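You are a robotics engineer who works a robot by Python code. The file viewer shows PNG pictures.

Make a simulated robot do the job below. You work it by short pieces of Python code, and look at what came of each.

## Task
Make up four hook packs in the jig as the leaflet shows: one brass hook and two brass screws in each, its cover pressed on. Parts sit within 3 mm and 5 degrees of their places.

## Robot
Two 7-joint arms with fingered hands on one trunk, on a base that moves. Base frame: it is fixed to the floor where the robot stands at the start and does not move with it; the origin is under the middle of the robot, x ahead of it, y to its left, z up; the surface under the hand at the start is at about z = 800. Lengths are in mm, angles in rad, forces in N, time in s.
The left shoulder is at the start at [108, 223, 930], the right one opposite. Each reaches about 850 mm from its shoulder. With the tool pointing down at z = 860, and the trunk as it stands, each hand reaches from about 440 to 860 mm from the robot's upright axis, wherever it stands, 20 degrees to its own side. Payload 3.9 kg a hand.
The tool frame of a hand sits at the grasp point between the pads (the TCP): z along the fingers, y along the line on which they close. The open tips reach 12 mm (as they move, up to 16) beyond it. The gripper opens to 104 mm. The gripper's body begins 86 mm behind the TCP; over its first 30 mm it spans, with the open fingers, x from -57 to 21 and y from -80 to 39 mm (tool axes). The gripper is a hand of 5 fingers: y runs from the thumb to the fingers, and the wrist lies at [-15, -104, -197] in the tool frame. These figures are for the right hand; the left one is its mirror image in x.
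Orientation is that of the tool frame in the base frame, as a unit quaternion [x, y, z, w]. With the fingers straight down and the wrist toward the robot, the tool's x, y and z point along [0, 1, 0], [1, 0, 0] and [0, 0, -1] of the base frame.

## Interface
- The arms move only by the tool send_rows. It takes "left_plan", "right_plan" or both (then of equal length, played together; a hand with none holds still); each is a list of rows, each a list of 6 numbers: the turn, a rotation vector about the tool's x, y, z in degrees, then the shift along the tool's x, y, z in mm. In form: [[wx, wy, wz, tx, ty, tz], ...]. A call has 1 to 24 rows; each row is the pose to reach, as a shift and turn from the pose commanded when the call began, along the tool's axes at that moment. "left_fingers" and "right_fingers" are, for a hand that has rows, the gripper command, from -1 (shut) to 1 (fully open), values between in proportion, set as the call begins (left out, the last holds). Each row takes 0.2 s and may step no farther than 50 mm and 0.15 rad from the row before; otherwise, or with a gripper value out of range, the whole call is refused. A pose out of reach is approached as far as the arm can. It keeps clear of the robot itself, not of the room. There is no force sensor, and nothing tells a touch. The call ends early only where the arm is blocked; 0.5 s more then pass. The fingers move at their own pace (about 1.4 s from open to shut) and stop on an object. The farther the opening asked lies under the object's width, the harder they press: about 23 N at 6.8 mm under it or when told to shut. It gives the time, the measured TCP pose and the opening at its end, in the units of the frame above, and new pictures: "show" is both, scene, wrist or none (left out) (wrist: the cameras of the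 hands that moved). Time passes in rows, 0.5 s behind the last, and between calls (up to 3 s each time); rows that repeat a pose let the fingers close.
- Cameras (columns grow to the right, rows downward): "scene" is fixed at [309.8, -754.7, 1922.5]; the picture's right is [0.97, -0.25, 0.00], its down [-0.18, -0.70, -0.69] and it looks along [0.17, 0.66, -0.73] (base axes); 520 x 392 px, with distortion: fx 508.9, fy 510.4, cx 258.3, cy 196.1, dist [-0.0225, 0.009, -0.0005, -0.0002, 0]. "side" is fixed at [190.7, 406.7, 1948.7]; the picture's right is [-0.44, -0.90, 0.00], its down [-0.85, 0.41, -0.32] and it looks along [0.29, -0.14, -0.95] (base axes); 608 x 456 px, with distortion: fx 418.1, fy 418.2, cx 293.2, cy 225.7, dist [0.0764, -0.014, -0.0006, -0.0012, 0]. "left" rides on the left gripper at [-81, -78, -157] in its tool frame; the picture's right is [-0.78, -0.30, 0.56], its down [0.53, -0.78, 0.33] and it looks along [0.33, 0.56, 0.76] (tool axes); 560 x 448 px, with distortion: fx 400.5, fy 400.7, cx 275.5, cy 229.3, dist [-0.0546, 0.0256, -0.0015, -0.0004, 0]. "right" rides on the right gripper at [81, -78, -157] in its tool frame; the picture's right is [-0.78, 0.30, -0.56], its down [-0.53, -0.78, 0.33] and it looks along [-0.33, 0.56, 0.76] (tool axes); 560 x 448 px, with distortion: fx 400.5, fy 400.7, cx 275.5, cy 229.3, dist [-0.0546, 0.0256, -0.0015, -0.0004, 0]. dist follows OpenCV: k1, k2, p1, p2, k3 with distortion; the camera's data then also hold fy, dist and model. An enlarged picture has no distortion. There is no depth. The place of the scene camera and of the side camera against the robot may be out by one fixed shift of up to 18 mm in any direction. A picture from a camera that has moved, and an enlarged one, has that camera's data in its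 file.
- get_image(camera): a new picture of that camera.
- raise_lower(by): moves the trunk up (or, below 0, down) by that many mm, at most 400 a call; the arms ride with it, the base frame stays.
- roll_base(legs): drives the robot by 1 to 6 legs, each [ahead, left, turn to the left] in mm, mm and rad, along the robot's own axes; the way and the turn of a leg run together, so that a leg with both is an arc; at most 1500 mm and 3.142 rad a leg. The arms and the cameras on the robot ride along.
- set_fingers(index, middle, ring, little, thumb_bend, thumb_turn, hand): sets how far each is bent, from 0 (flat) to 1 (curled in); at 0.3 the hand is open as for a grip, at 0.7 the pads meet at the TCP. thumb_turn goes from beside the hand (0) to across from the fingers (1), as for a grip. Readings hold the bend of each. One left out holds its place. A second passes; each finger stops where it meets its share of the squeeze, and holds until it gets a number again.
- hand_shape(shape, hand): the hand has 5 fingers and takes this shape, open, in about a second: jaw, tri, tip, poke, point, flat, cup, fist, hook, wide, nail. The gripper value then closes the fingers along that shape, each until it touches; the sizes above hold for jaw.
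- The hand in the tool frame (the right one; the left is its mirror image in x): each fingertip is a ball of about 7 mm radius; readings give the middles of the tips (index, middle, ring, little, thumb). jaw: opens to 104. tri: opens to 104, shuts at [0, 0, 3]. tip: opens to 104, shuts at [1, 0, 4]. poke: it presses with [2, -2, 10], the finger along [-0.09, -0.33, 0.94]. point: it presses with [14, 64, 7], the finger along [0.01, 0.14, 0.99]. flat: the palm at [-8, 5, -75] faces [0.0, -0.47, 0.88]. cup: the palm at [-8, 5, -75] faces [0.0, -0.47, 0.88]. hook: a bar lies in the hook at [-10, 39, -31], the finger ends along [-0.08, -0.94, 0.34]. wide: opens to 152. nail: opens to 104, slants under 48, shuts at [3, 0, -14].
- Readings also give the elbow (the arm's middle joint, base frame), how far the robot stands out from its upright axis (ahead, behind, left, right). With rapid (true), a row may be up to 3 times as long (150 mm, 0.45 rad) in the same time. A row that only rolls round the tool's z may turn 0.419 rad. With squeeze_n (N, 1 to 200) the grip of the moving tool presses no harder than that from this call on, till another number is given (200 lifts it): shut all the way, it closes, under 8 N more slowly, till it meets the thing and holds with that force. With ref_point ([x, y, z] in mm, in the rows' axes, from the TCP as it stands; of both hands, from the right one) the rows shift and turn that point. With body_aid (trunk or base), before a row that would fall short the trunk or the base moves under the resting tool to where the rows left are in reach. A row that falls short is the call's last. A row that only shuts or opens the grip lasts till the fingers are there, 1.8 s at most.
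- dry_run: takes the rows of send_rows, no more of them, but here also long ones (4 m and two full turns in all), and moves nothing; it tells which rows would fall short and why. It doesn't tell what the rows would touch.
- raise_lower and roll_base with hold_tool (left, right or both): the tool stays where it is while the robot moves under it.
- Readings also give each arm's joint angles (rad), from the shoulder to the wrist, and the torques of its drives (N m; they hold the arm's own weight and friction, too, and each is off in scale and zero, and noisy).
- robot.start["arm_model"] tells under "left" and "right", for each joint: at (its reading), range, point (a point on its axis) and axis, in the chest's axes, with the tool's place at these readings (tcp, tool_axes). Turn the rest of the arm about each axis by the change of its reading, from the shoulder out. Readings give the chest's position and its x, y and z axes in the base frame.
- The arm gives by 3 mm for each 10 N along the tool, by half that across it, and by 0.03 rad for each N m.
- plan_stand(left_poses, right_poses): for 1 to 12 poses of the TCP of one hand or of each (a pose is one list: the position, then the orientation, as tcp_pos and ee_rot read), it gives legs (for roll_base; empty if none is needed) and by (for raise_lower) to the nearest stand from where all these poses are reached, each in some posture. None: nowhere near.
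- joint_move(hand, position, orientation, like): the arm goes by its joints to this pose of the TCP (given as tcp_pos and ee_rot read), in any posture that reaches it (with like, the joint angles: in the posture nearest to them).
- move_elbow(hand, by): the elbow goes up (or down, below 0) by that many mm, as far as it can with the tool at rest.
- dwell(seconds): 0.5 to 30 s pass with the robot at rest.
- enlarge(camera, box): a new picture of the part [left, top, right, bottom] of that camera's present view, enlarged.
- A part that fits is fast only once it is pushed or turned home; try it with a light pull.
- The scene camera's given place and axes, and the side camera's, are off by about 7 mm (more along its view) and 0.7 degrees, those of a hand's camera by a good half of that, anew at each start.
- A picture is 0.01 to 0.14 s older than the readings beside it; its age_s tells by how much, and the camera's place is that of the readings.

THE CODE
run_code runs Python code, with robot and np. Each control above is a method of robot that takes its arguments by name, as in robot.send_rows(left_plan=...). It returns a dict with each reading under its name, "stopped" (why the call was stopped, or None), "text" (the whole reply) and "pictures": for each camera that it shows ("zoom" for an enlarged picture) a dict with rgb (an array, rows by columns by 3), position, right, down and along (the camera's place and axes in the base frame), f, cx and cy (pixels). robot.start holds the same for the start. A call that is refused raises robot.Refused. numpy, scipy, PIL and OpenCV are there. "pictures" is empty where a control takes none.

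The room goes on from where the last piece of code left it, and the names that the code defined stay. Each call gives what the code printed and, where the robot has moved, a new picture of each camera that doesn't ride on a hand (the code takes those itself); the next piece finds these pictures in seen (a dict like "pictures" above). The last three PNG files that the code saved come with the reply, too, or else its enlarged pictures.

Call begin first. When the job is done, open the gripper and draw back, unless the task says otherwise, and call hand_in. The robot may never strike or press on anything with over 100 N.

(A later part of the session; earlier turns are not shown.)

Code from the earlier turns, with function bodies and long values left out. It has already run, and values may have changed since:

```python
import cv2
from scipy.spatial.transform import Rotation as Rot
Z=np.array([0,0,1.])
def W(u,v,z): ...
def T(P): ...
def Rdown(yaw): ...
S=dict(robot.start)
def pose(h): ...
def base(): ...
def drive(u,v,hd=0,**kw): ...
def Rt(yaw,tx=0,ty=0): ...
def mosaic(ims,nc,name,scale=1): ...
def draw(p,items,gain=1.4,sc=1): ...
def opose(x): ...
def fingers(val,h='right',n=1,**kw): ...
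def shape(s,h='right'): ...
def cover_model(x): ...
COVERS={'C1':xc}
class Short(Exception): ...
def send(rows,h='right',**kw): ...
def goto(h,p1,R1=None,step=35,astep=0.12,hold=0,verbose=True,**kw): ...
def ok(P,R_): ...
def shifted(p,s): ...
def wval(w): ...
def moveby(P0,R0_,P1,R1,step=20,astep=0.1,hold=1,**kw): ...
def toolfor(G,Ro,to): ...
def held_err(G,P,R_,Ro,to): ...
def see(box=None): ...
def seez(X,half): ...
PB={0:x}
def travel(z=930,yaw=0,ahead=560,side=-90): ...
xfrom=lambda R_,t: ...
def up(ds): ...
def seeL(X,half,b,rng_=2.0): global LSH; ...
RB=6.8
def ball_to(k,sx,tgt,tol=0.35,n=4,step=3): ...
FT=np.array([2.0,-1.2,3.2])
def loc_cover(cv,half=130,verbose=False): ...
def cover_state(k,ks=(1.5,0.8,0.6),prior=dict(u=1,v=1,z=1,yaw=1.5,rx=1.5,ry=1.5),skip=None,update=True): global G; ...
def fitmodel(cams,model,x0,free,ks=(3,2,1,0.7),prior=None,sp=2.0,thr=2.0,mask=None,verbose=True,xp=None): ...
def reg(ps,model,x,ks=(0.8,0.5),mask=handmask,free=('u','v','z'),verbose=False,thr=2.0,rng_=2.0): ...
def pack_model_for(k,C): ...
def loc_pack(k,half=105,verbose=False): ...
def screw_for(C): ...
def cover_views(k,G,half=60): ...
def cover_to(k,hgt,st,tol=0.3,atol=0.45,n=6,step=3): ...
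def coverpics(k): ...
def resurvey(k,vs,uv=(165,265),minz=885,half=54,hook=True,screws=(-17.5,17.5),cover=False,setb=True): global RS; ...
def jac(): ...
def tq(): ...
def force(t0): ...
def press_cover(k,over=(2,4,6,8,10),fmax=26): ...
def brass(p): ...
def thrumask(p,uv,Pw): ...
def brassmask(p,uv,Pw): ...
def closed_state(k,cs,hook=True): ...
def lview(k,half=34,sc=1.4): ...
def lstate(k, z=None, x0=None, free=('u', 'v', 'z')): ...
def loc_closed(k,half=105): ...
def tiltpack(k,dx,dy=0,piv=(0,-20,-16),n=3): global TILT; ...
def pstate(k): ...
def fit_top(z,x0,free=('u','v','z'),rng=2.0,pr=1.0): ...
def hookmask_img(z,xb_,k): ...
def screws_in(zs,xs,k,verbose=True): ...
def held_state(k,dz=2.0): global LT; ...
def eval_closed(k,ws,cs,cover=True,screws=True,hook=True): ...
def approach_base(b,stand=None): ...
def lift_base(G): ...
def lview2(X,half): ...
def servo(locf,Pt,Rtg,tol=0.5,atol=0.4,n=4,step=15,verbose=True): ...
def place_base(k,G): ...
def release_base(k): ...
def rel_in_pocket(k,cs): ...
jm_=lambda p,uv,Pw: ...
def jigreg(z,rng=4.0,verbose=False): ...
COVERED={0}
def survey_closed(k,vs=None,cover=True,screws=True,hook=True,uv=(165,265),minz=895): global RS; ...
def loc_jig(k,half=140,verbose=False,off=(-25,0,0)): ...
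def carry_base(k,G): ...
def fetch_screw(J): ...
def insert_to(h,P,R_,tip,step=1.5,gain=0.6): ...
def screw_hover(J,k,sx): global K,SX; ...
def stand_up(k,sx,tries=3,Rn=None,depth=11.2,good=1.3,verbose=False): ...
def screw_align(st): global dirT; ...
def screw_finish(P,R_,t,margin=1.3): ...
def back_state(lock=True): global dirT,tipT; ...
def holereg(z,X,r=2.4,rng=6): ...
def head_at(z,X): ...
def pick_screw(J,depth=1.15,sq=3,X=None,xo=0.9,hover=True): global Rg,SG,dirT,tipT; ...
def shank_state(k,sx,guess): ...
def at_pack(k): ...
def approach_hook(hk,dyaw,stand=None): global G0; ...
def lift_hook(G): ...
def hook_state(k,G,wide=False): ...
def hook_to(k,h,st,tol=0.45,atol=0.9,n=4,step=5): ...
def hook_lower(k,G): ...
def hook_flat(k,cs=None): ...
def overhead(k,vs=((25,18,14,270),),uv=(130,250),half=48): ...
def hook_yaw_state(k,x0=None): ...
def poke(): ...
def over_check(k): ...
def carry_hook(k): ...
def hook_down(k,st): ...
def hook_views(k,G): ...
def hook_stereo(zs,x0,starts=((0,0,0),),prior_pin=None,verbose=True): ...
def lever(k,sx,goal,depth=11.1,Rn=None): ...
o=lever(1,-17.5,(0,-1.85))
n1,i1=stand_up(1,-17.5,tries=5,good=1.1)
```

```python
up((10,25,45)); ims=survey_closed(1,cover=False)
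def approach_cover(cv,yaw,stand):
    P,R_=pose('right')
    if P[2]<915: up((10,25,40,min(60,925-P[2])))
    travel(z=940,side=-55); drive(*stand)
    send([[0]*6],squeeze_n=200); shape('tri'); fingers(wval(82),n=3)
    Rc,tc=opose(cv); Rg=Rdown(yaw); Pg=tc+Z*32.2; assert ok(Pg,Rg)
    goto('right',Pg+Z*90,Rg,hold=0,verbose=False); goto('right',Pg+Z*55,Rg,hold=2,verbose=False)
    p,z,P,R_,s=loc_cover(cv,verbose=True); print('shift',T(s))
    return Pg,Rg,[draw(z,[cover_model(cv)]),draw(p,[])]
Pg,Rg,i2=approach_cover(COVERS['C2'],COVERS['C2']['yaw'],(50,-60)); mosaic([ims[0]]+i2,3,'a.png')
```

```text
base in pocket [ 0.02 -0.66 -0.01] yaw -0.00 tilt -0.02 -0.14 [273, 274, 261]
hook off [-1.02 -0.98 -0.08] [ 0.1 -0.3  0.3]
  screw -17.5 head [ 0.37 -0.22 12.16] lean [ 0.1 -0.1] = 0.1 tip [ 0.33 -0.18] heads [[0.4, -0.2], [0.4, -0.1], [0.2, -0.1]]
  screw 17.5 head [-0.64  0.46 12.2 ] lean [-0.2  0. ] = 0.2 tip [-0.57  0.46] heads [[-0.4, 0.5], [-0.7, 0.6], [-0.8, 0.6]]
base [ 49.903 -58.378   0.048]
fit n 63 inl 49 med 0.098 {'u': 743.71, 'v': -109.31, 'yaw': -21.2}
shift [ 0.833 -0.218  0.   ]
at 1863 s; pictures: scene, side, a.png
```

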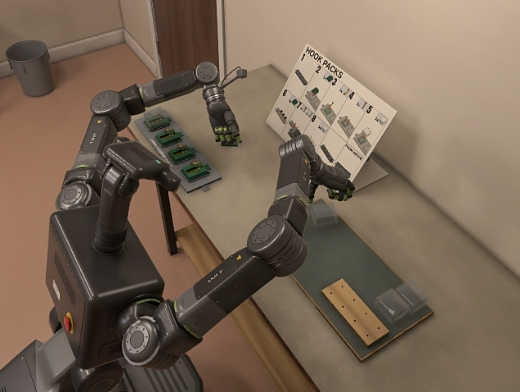

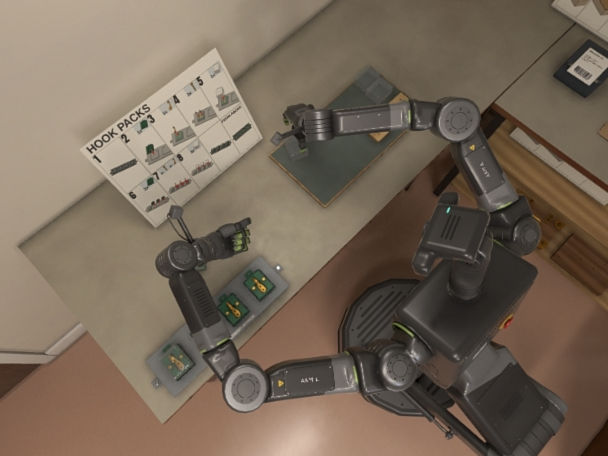

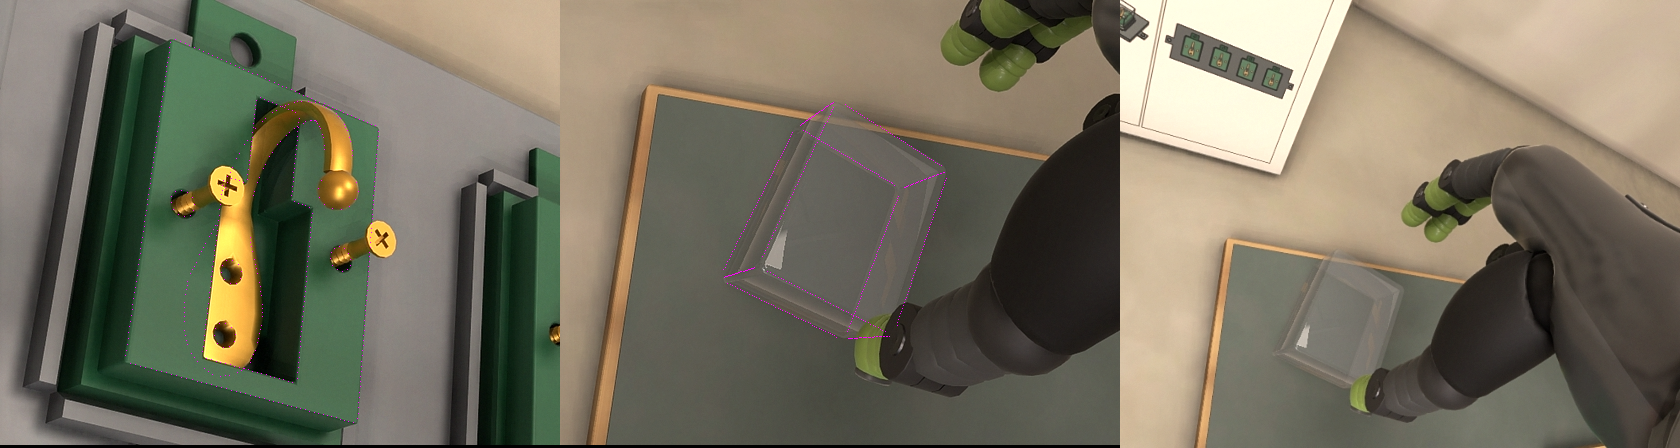

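```python
def grab_cover(cv,Pg,Rg):
    p,z,P,R_,s=loc_cover(cv); Rc,tc=opose(dict(cv,yaw=(cv['yaw']+p['x']['yaw'])/2))
    dy=(p['x']['yaw']-cv['yaw'])/2; Rg=Rot.from_rotvec(Z*np.radians(dy)).as_matrix()@Rg
    moveby(P,R_,Pg+Z*20,Rg,step=12,hold=1); p=see(); moveby(p['tool'][0]+s,p['tool'][1],Pg,Rg,step=6,hold=2)
    p,z=seez(tc+Z*20,130); P,R_=p['tool']; print('err',T(P+s-Pg)); a=draw(shifted(z,s),[cover_model(cv)])
    fingers(wval(70),n=2,squeeze_n=14); fingers(wval(61.5),n=4,squeeze_n=14); print(S['right_gripper_width'],S['right_fingertips'])
    up((1.5,3,6,10,18,30,50,75,95,95)); P,R_=pose('right'); p,z=seez(P-Z*12,130)
    G=(Rdown(0).T@opose(dict(u=0,v=0,z=0,yaw=0))[0],np.array([0,0.5,32.0]))
    return G,[a,draw(z,[cover_model(xfrom(R_@G[0],P+R_@G[1]))])]
G,ims=grab_cover(COVERS['C2'],Pg,Rg); mosaic(ims,2,'a.png')
```

```text
err [0.456 0.157 0.459]
62.6 [[7.7, 39.7, 3.2], [-9.6, 38.7, 4.9], [-25.4, -5.0, -62.4], [-35.4, -7.1, -68.6], [0.4, -39.4, 3.3]]
at 1871 s; pictures: scene, side, a.png
```

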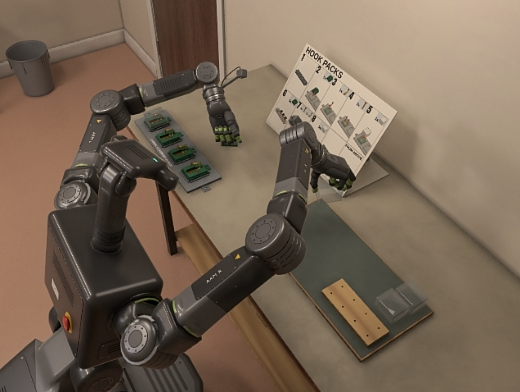

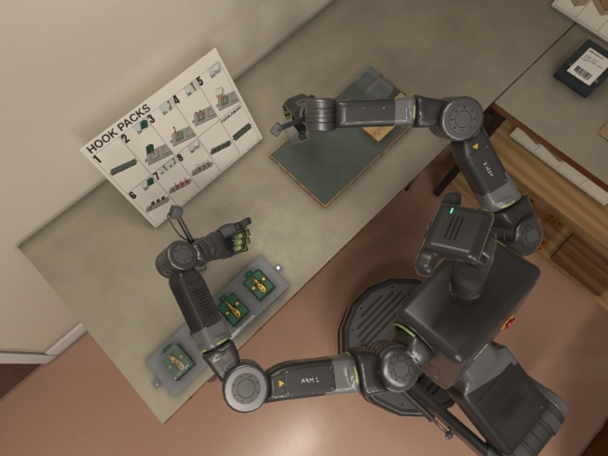

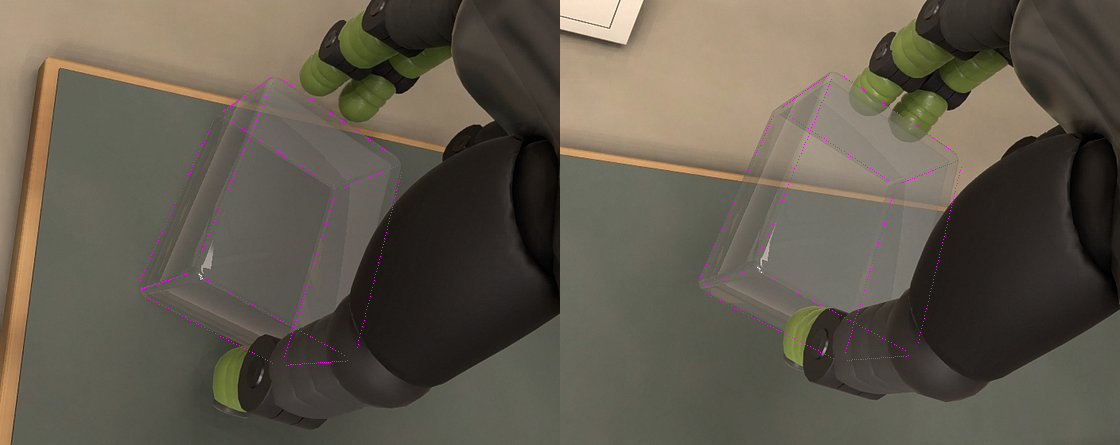

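```python
def carry_cover(k):
    Rb,tb=opose(PB[k]); b_=base(); goto('right',W(b_[0]+555,b_[1]-50,945),Rdown(0),step=20,astep=0.08,verbose=False)
    drive(-38,T(tb)[1]+45)
    Pt,Rg=toolfor(G,Rb,tb+Z*36); goto('right',Pt+Z*15,Rg,step=15,hold=0,verbose=False); goto('right',Pt,Rg,step=6,hold=2,verbose=False)
    seeL(tb+Z*8,42,PB[k],rng_=5)
    st=cover_state(k,ks=(2.5,1.5,0.8,0.6)); st=cover_state(k,ks=(1.5,0.8,0.6)); return st
K=3; st=carry_cover(K); mosaic([cv2.resize(i,None,fx=1.4,fy=1.4) for i in st[3]],2,'a.png')
```

```text
base [-38.244 297.162  -0.181]
cover vs base [ 0.359  1.524 33.82 ] [0.961 0.7   0.865] | dG [0.158 0.548 0.776] [-0.992  0.488 -0.917] q [22.    0.08  2.  ]
cover vs base [ 0.362  1.538 33.836] [0.979 0.691 0.865] | dG [-0.004  0.016 -0.014] [-0.019 -0.009  0.   ] q [21.    0.09  2.  ]
at 1879 s; pictures: scene, side, a.png
```

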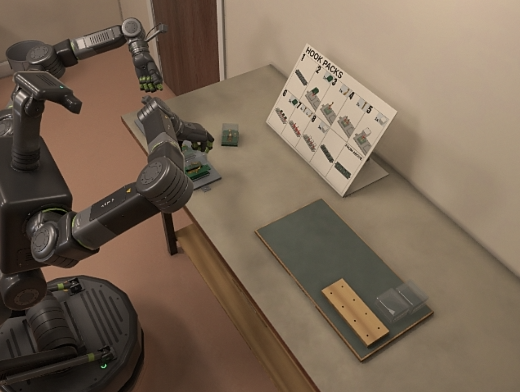

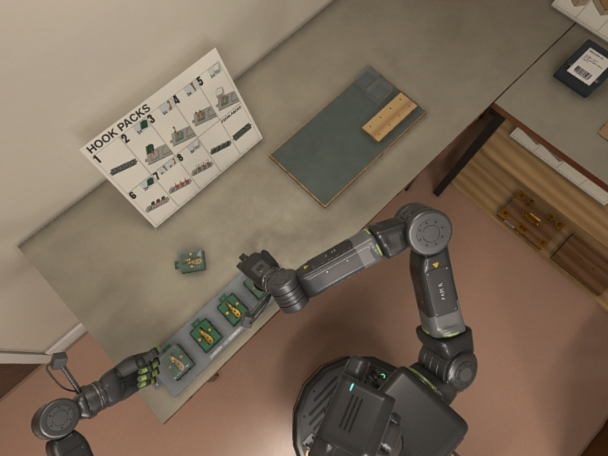

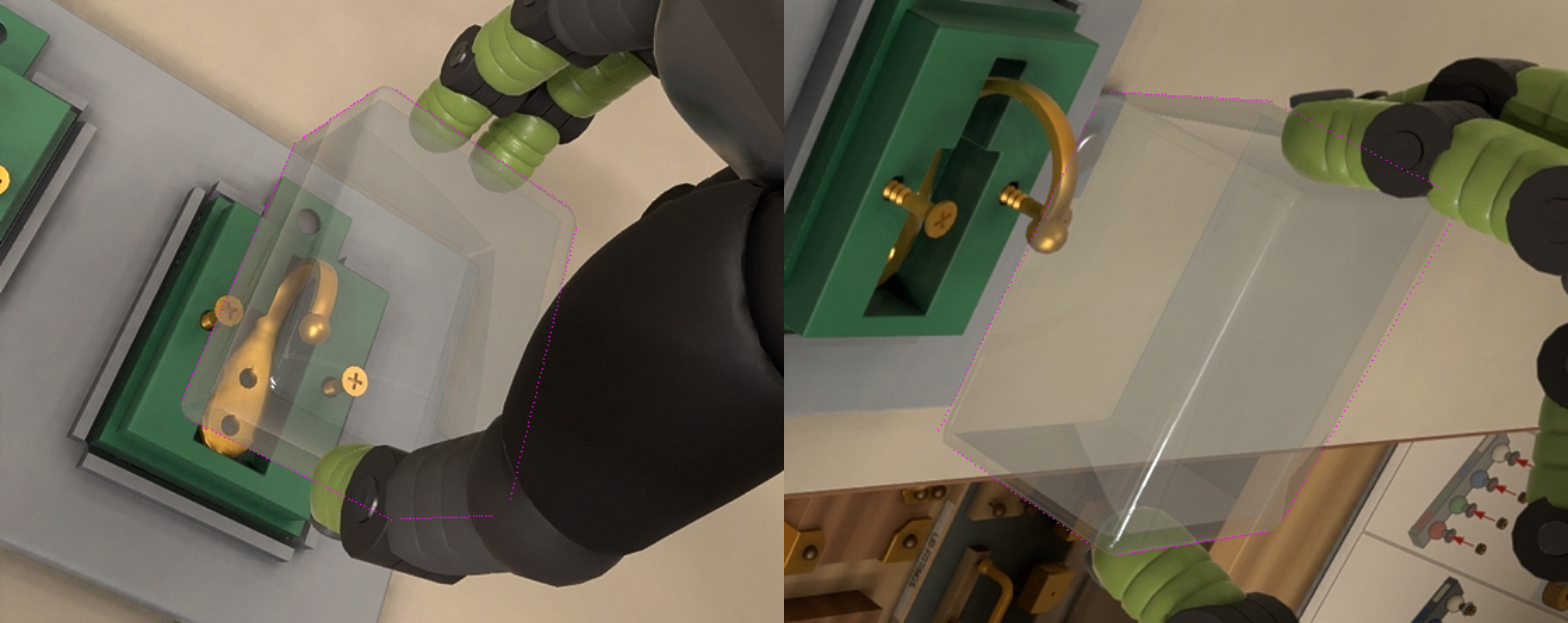

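```python
def Gmed(Gs):
    Rm=Rot.from_rotvec(np.median([Rot.from_matrix(g[0]@Gs[0][0].T).as_rotvec() for g in Gs],0)).as_matrix()@Gs[0][0]; return Rm,np.median([g[1] for g in Gs],0)
def cover_down(k,st,hs=(28,20,14,9,6)):
    global G
    Rb,tb=opose(PB[k]); Gs=[G]
    for h in hs:
        G=Gmed(Gs[-3:]); Pt,Rg=toolfor(G,Rb,tb+Z*h)
        if np.linalg.norm((Pt-st[0])[:2])>4: raise Short('too large')
        moveby(st[0],st[1],Pt,Rg,step=3,hold=2); st=cover_state(k,ks=(1.2,0.8,0.6)); Gs.append(G)
    for g in Gs: print('  G',g[1].round(2),np.degrees(Rot.from_matrix(g[0]@Gs[0][0].T).as_rotvec()).round(2))
    G=Gmed(Gs[-4:]); return st
st=cover_down(K,st); mosaic([cv2.resize(i,None,fx=1.4,fy=1.4) for i in st[3]],2,'a.png')
```

```text
cover vs base [-0.466 -0.485 28.396] [-0.988  0.955 -0.443] | dG [ 0.211 -0.203 -0.025] [1.16  0.752 0.394] q [23.    0.09  0.  ]
cover vs base [ 0.701 -0.535 19.544] [-1.11   0.354 -0.421] | dG [ 0.045 -0.172  0.183] [0.815 0.577 0.156] q [22.    0.06  0.  ]
cover vs base [-0.563  0.121 14.451] [0.092 0.356 0.125] | dG [0.008 0.017 0.18 ] [-0.001  0.387 -0.099] q [23.    0.03  1.  ]
cover vs base [0.269 0.033 9.163] [0.04  0.011 0.249] | dG [-0.032  0.04   0.017] [-0.033 -0.17  -0.163] q [24.    0.06  0.  ]
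cover vs base [-0.077  0.448  5.394] [ 0.324 -0.082  0.049] | dG [ 0.074 -0.081  0.017] [0.142 0.166 0.183] q [24.    0.05  1.  ]
  G [ 0.15  1.06 32.76] [0. 0. 0.]
  G [ 0.36  0.86 32.74] [1.16 0.75 0.39]
  G [ 0.3   0.79 32.93] [1.4  0.95 0.35]
  G [ 0.31  0.88 32.94] [1.16 1.14 0.25]
  G [ 0.28  0.9  32.95] [1.13 0.78 0.19]
  G [ 0.38  0.8  32.96] [1.3  1.12 0.43]
at 1884 s; pictures: scene, side, a.png
```

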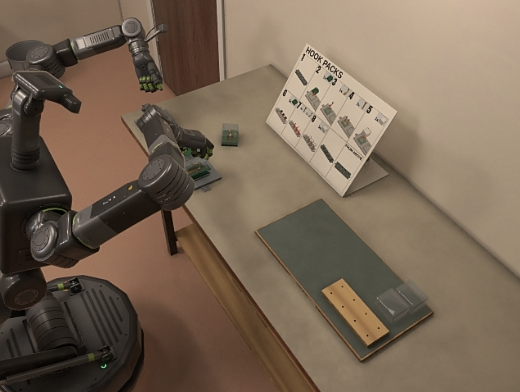

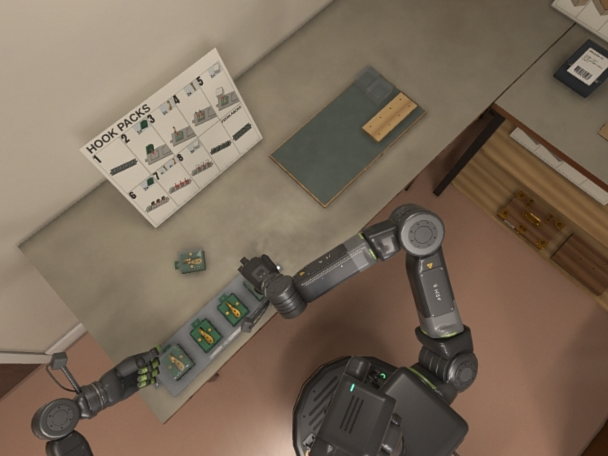

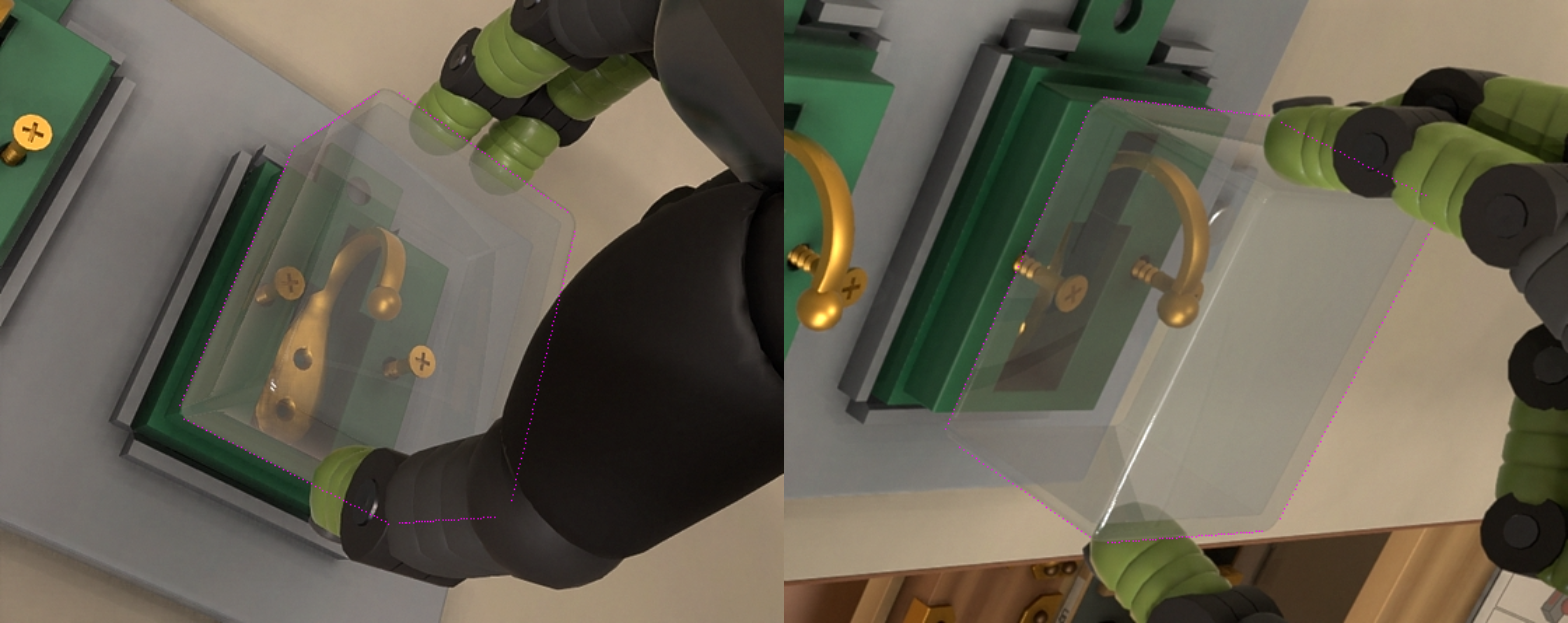

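```python
def cover_on(k):
    Rb,tb=opose(PB[k]); Pt,Rg=toolfor(G,Rb,tb+Z*1.8)
    p,z,P,R_,s=servo(lambda:loc_pack(k),Pt,Rg,tol=0.33,atol=0.4,n=7,step=1.5); e,er=held_err(G,P,R_,Rb,tb); print('held',e.round(2),er.round(2))
    if abs(e[:2]).max()>0.55: raise Short('not centred')
    t0=tq()
    for h in(-1.5,-4,-6):
        d=np.r_[np.where(abs(e[:2])>0.35,-e[:2]*0.5,0),h-e[2]]; moveby(P,R_,P+Rb@d,R_,step=0.6,hold=2)
        p,z,P,R_,s=loc_pack(k); e,er=held_err(G,P,R_,Rb,tb); F=force(t0); print('held',e.round(2),er.round(2),'F',F.round(1),S['right_fingertips'][0],S['right_fingertips'][4])
        if e[2]>h+1.6 or F[2]>4.5: print('stopped'); break
    return t0,coverpics(k)
t0,ims=cover_on(K); mosaic(ims,2,'a.png')
```

```text
servo it 1 err [ 0.103 -0.108 -0.175] [-0.108 -0.283  0.045] shift [-0.308 -0.567  0.254]
held [0.17 0.27 1.63] [ 0.28 -0.11  0.05]
held [-0.01  0.14 -1.32] [ 0.38 -0.19  0.07] F [0.6 0.8 0.4] [9.1, 37.9, 4.4] [-0.6, -38.7, 3.4]
held [-0.43  0.71 -4.59] [ 0.35 -0.04  0.08] F [ 0.8  0.1 -0. ] [9.1, 37.9, 4.4] [-0.6, -38.7, 3.4]
held [-0.12  0.37 -5.76] [ 0.37 -0.13  0.06] F [ 0.6 -0.4  0.6] [9.1, 37.9, 4.4] [-0.6, -38.7, 3.4]
at 1890 s; pictures: scene, side, a.png
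```

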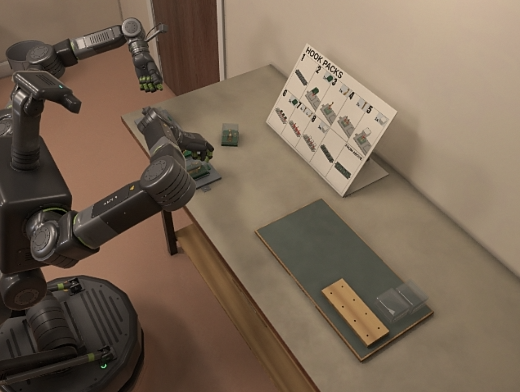

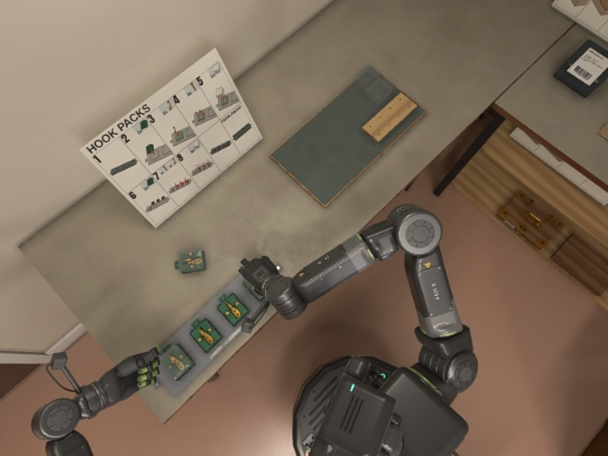

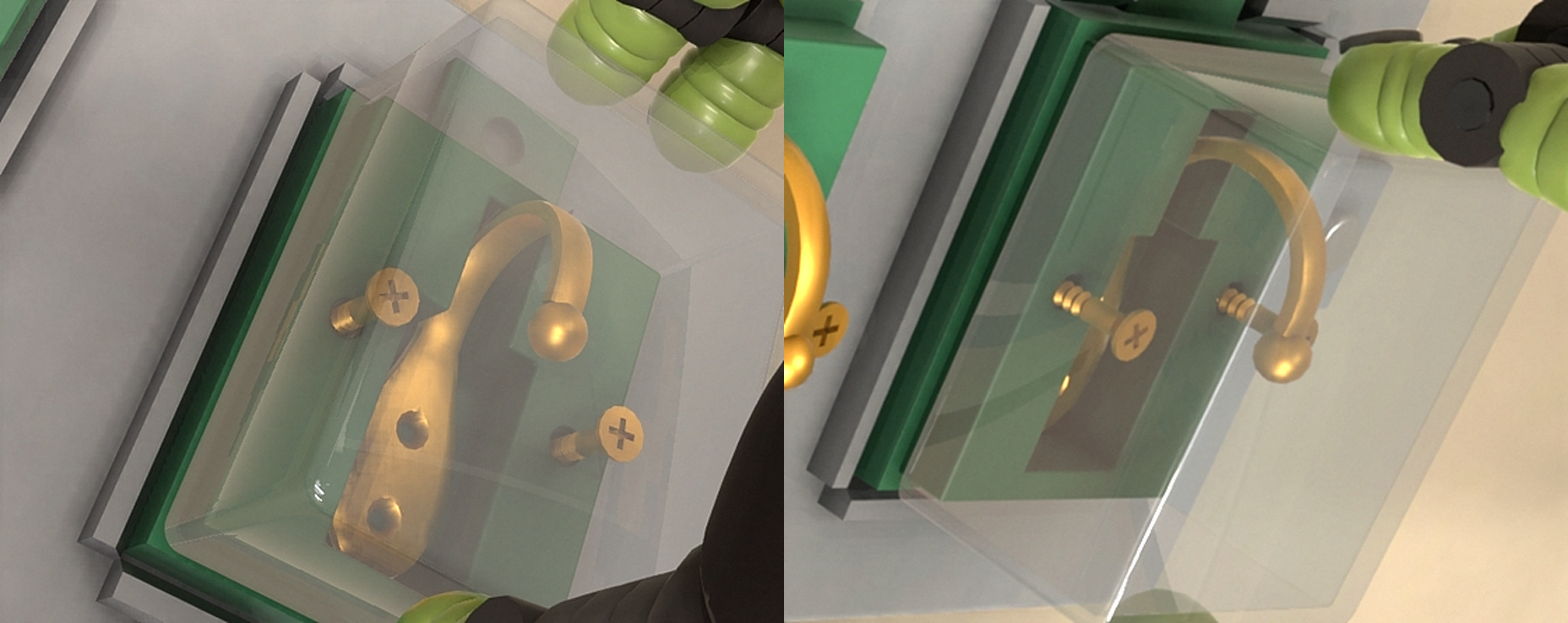

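```python
def grip_press(k,t0,fmax=12,n=14):
    Rb,tb=opose(PB[k]); tot=np.zeros(3)
    for i in range(n):
        R_=pose('right')[1]; F=force(t0); lat=np.where(abs(F[:2])>1.0,np.clip(F[:2],-3,3)*0.12,0); d=W(lat[0],lat[1],-1.0); tot+=d
        send([[0,0,0,*map(float,R_.T@(d*f))] for f in (0.33,0.67,1,1)])
        p,z,P,R_,s=loc_pack(k); e,er=held_err(G,P,R_,Rb,tb); F=force(t0); print('held',e.round(2),er.round(2),'F',F.round(1),S['right_fingertips'][0],S['right_fingertips'][4])
        if F[2]>fmax: break
    return tot
TILT=np.zeros(2); tot=grip_press(K,t0,fmax=5); res,im=held_state(K,dz=0); mosaic(coverpics(K),2,'a.png')
```

```text
held [ 0.44  0.16 -6.71] [ 0.43 -0.13 -0.  ] F [2.1 2.1 0.1] [9.1, 37.9, 4.4] [-0.6, -38.7, 3.4]
held [-0.68 -0.27 -6.83] [ 0.35 -0.05  0.08] F [ 1.3 -0.1  0.6] [9.1, 37.9, 4.4] [-0.6, -38.7, 3.4]
held [-0.06  0.17 -8.19] [0.28 0.01 0.07] F [0.9 0.1 1. ] [9.1, 37.9, 4.4] [-0.6, -38.7, 3.4]
held [ 0.18 -0.07 -8.67] [ 0.39 -0.04  0.11] F [1.5 1.7 0.6] [8.3, 39.5, 4.3] [0.7, -38.9, 3.9]
held [-0.08  0.25 -8.85] [ 0.41 -0.05  0.09] F [0.2 0.6 2.3] [8.3, 39.5, 4.3] [0.2, -39.5, 2.9]
held [-0.46 -0.16 -8.58] [ 0.44 -0.14  0.05] F [2.8 1.3 2.5] [8.3, 39.5, 4.3] [0.2, -39.5, 2.9]
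held [-0.61 -0.11 -9.7 ] [ 0.39 -0.06  0.2 ] F [1.9 1.5 1.6] [8.4, 37.5, 4.3] [0.7, -37.9, 3.6]
held [ -0.46   0.54 -11.22] [ 0.36 -0.19  0.18] F [0.6 1.3 4. ] [7.9, 38.9, 3.8] [-0.5, -39.3, 3.1]
held [ -0.85   0.62 -11.45] [ 0.36 -0.18  0.21] F [-0.1  0.3  4.4] [7.9, 38.9, 3.8] [-0.5, -39.3, 3.1]
held [ -1.12   0.81 -12.36] [ 0.38 -0.11  0.12] F [-0.2  0.1  4.4] [7.9, 38.9, 3.8] [-1.0, -40.0, 3.0]
held [ -1.19  -0.07 -14.21] [ 0.29 -0.09  0.19] F [0.9 1.  4.1] [7.9, 38.9, 3.8] [0.3, -38.8, 3.1]
held [ -1.05   0.75 -16.23] [ 0.35 -0.11  0.18] F [-0.2  0.1  3.6] [7.9, 38.9, 3.8] [0.0, -40.3, 3.3]
held [ -1.01   0.66 -16.38] [ 0.39 -0.09  0.19] F [1.5 2.8 2.9] [7.9, 38.9, 3.8] [0.0, -40.3, 3.3]
held [ -0.32   1.26 -18.6 ] [ 0.35 -0.14  0.13] F [-0.2  0.7  3.4] [7.9, 38.9, 3.8] [0.0, -40.3, 3.3]
tilt [0. 0.] L [np.float64(0.39), np.float64(1.07), np.float64(0.37), -0.17, -0.2, 261] R [np.float64(0.39), np.float64(0.34), np.float64(0.24), 190]
  screw -17.5 head [-0.47 -0.46 12.25] lean [-1.1 -0.9] = 1.4 tip [-0.03 -0.09] heads [[-0.3, -0.4], [0.0, -0.5]]
  screw 17.5 head [ 0.07 -0.34 12.1 ] lean [ 1.1 -0.9] = 1.4 tip [-0.39  0.02] heads [[0.1, -0.3]]
at 1904 s; pictures: scene, side, a.png
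```

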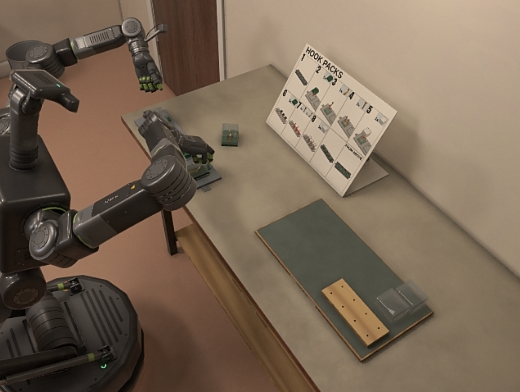

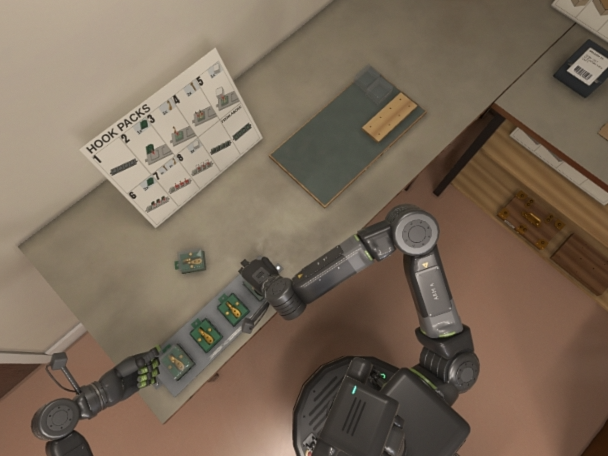

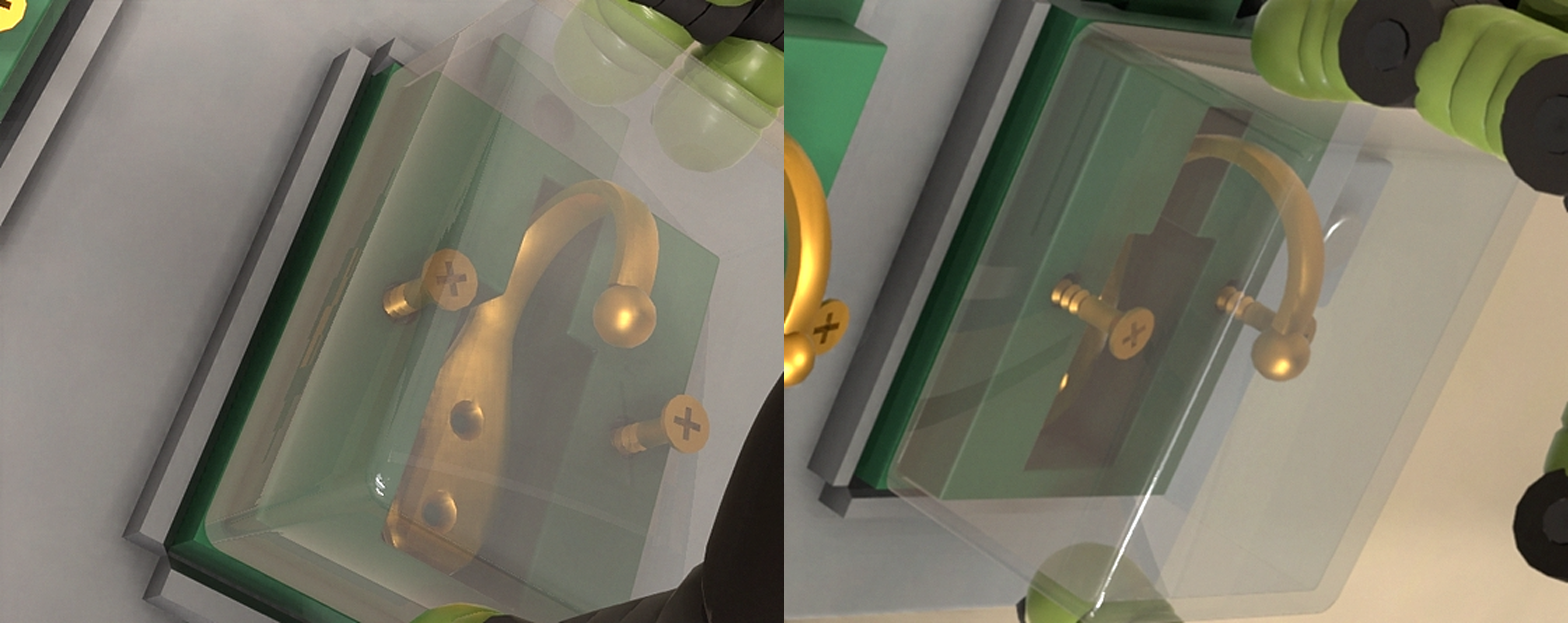

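```python
import inspect
K=3
a,x0=lstate(K)
fingers(wval(66),n=4,squeeze_n=3); print(S['right_gripper_width'])
fingers(wval(80),n=4); print(S['right_gripper_width'])
b,x1=lstate(K)
up((2,5,10,18,30,45,60))
c,x2=lstate(K)
mosaic([a,b,c],2,'a.png')
```

```text
base {'u': np.float64(0.7), 'v': np.float64(2.14), 'z': np.float64(0.96)} 250 heads [[-0.13, -0.48], [-2.06, 2.41]]
64.1
75.6
base {'u': np.float64(0.69), 'v': np.float64(1.87), 'z': np.float64(0.81)} 270 heads [[-0.11, -0.42], [-2.41, 3.5]]
base {'u': np.float64(1.67), 'v': np.float64(0.89), 'z': np.float64(2.05)} 275 heads [[-0.06, -0.44], [-0.53, 0.47]]
at 1913 s; pictures: scene, side, a.png
```

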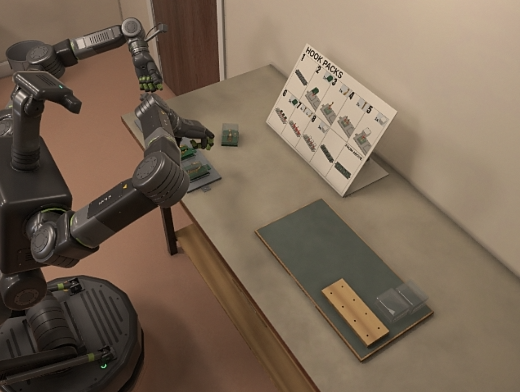

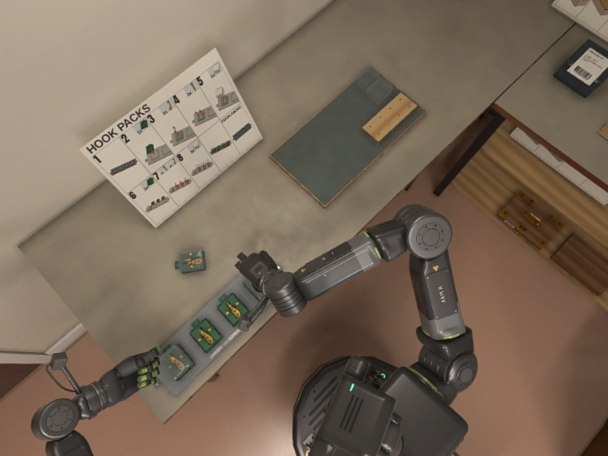

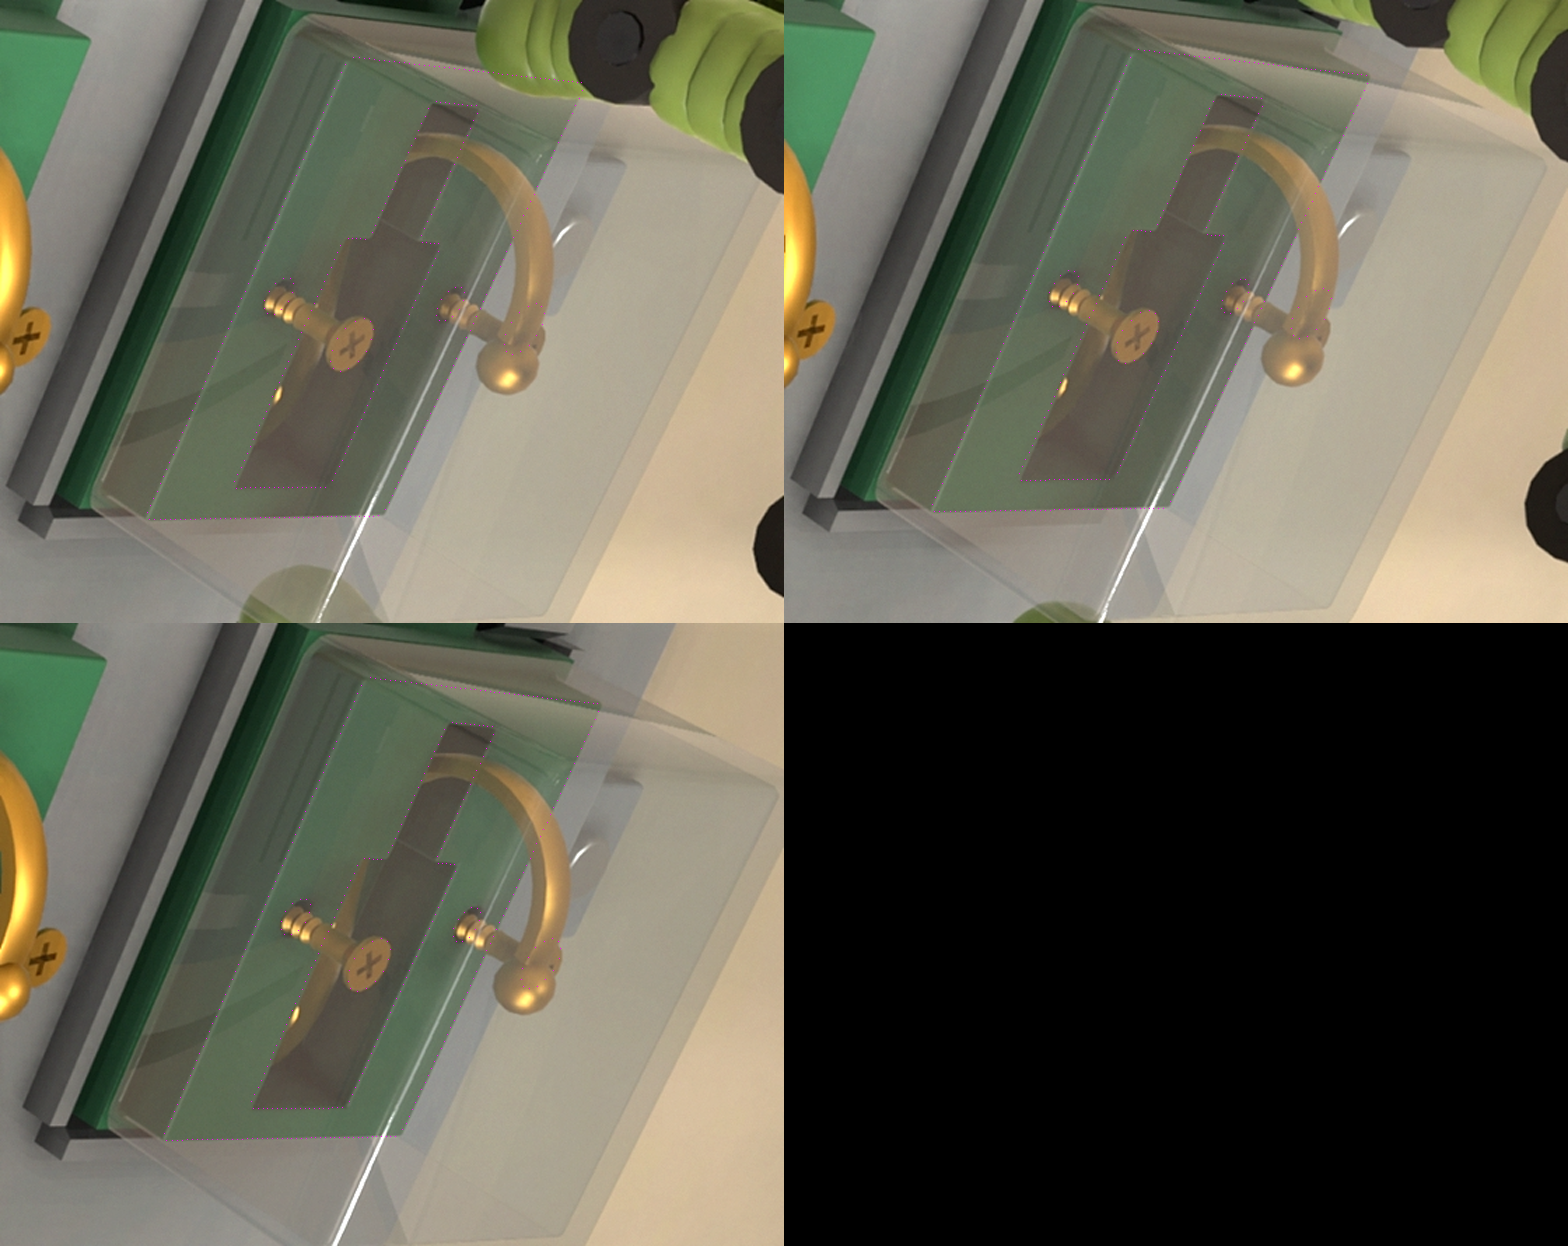

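```python
COVERED.add(3)
ims,t0,done=press_cover(K,over=(2,4,6,8,10,12,14,16),fmax=25)
mosaic(ims,2,'a.png')
```

```text
shift [ 0.631  0.071 -0.618] tip [3.1, 0.9, 3.6]
ball rel top [-0.382  0.162  2.61 ]
2 [518.041 248.162 865.7  ] F [-0.   0.9  3.6] tip [1.3, -1.4, 3.0]
4 [516.667 250.081 865.8  ] F [ 0.1 -0.   6.6] tip [2.0, -0.3, 2.6]
6 [517.715 249.425 865.1  ] F [-0.1  0.8  8.8] tip [2.0, -0.3, 2.6]
8 [516.006 249.665 866.1  ] F [-2.  -1.8 14.1] tip [2.0, -0.3, 2.6]
10 [517.247 248.631 865.7  ] F [-0.2 -1.  17.2] tip [2.0, -0.3, 2.6]
12 [518.062 249.522 864.9  ] F [-0.6  0.  20.6] tip [2.1, -1.6, 2.9]
14 [518.029 249.744 864.6  ] F [-1.5 -2.7 23.7] tip [3.0, -1.4, 3.0]
16 [518.06  249.839 865.   ] F [ 0.6 -0.  26.1] tip [2.0, -0.8, 2.7]
at 1932 s; pictures: scene, side, a.png
```

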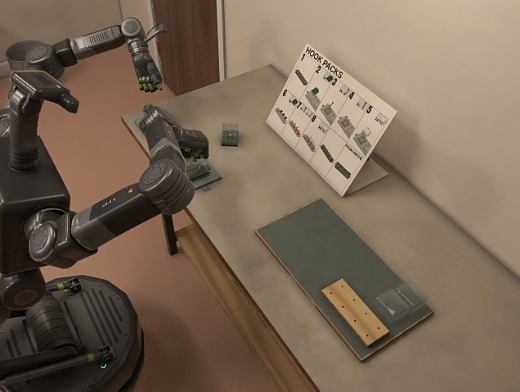

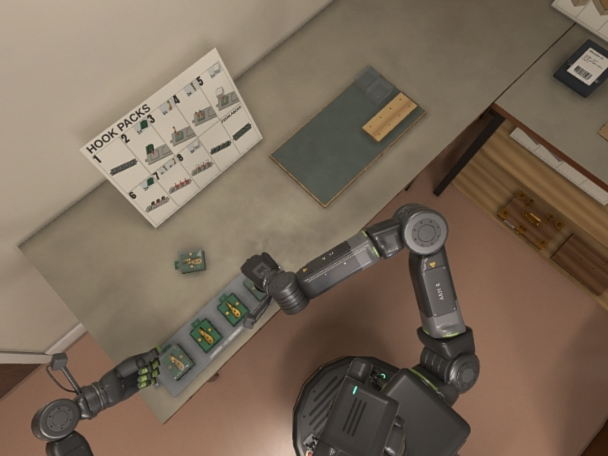

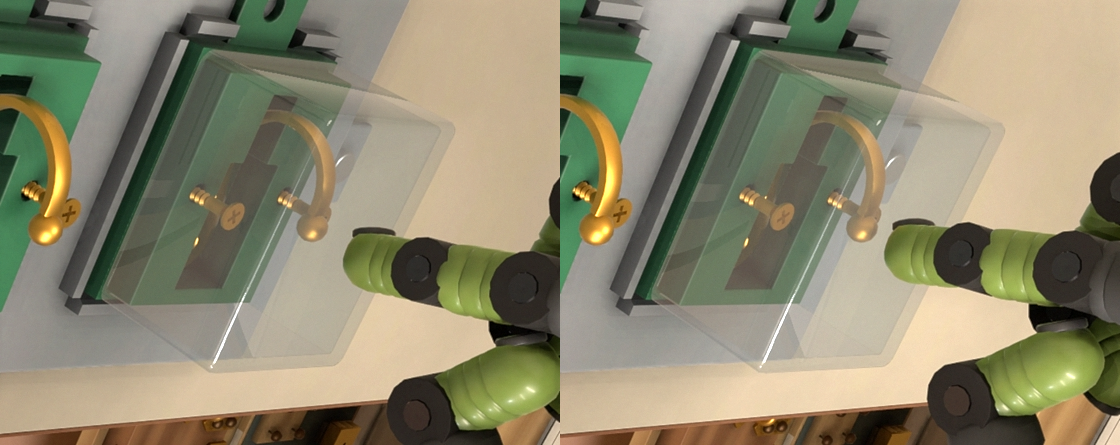

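```python
up(list(np.arange(2,done+1,2.5))+[done+5,done+15,done+30,done+50])
a,x=lstate(K)
r=survey_closed(K)
print(type(r))
mosaic([a]+list(r)[:3] if isinstance(r,(list,tuple)) else [a],2,'a.png')
```

```text
base {'u': np.float64(1.77), 'v': np.float64(0.88), 'z': np.float64(0.39)} 286 heads [[0.0, -0.44], [1.23, -3.21]]
base in pocket [-0.42  0.69  0.06] yaw -0.03 tilt 0.04 -0.12 [236, 317, 188]
hook off [-0.3  -0.35 -0.09] [0.1 0.1 1.8]
  screw -17.5 head [-0.49 -0.26 12.17] lean [-0.4 -0.2] = 0.5 tip [-0.31 -0.18] heads [[-0.4, -0.2], [-0.5, -0.1], [-0.6, -0.2]]
  screw 17.5 head [-0.06 -0.37 12.24] lean [-0.1  0.1] = 0.2 tip [-0.01 -0.4 ] heads [[0.1, -0.3], [-0.1, -0.1], [-0.2, -0.3]]
cover (array([-0.041, -0.069, -7.949]), array([-0.34 , -0.188,  0.017])) (46, 0.07401278620673371, 2)
<class 'list'>
at 1941 s; pictures: scene, side, a.png
```

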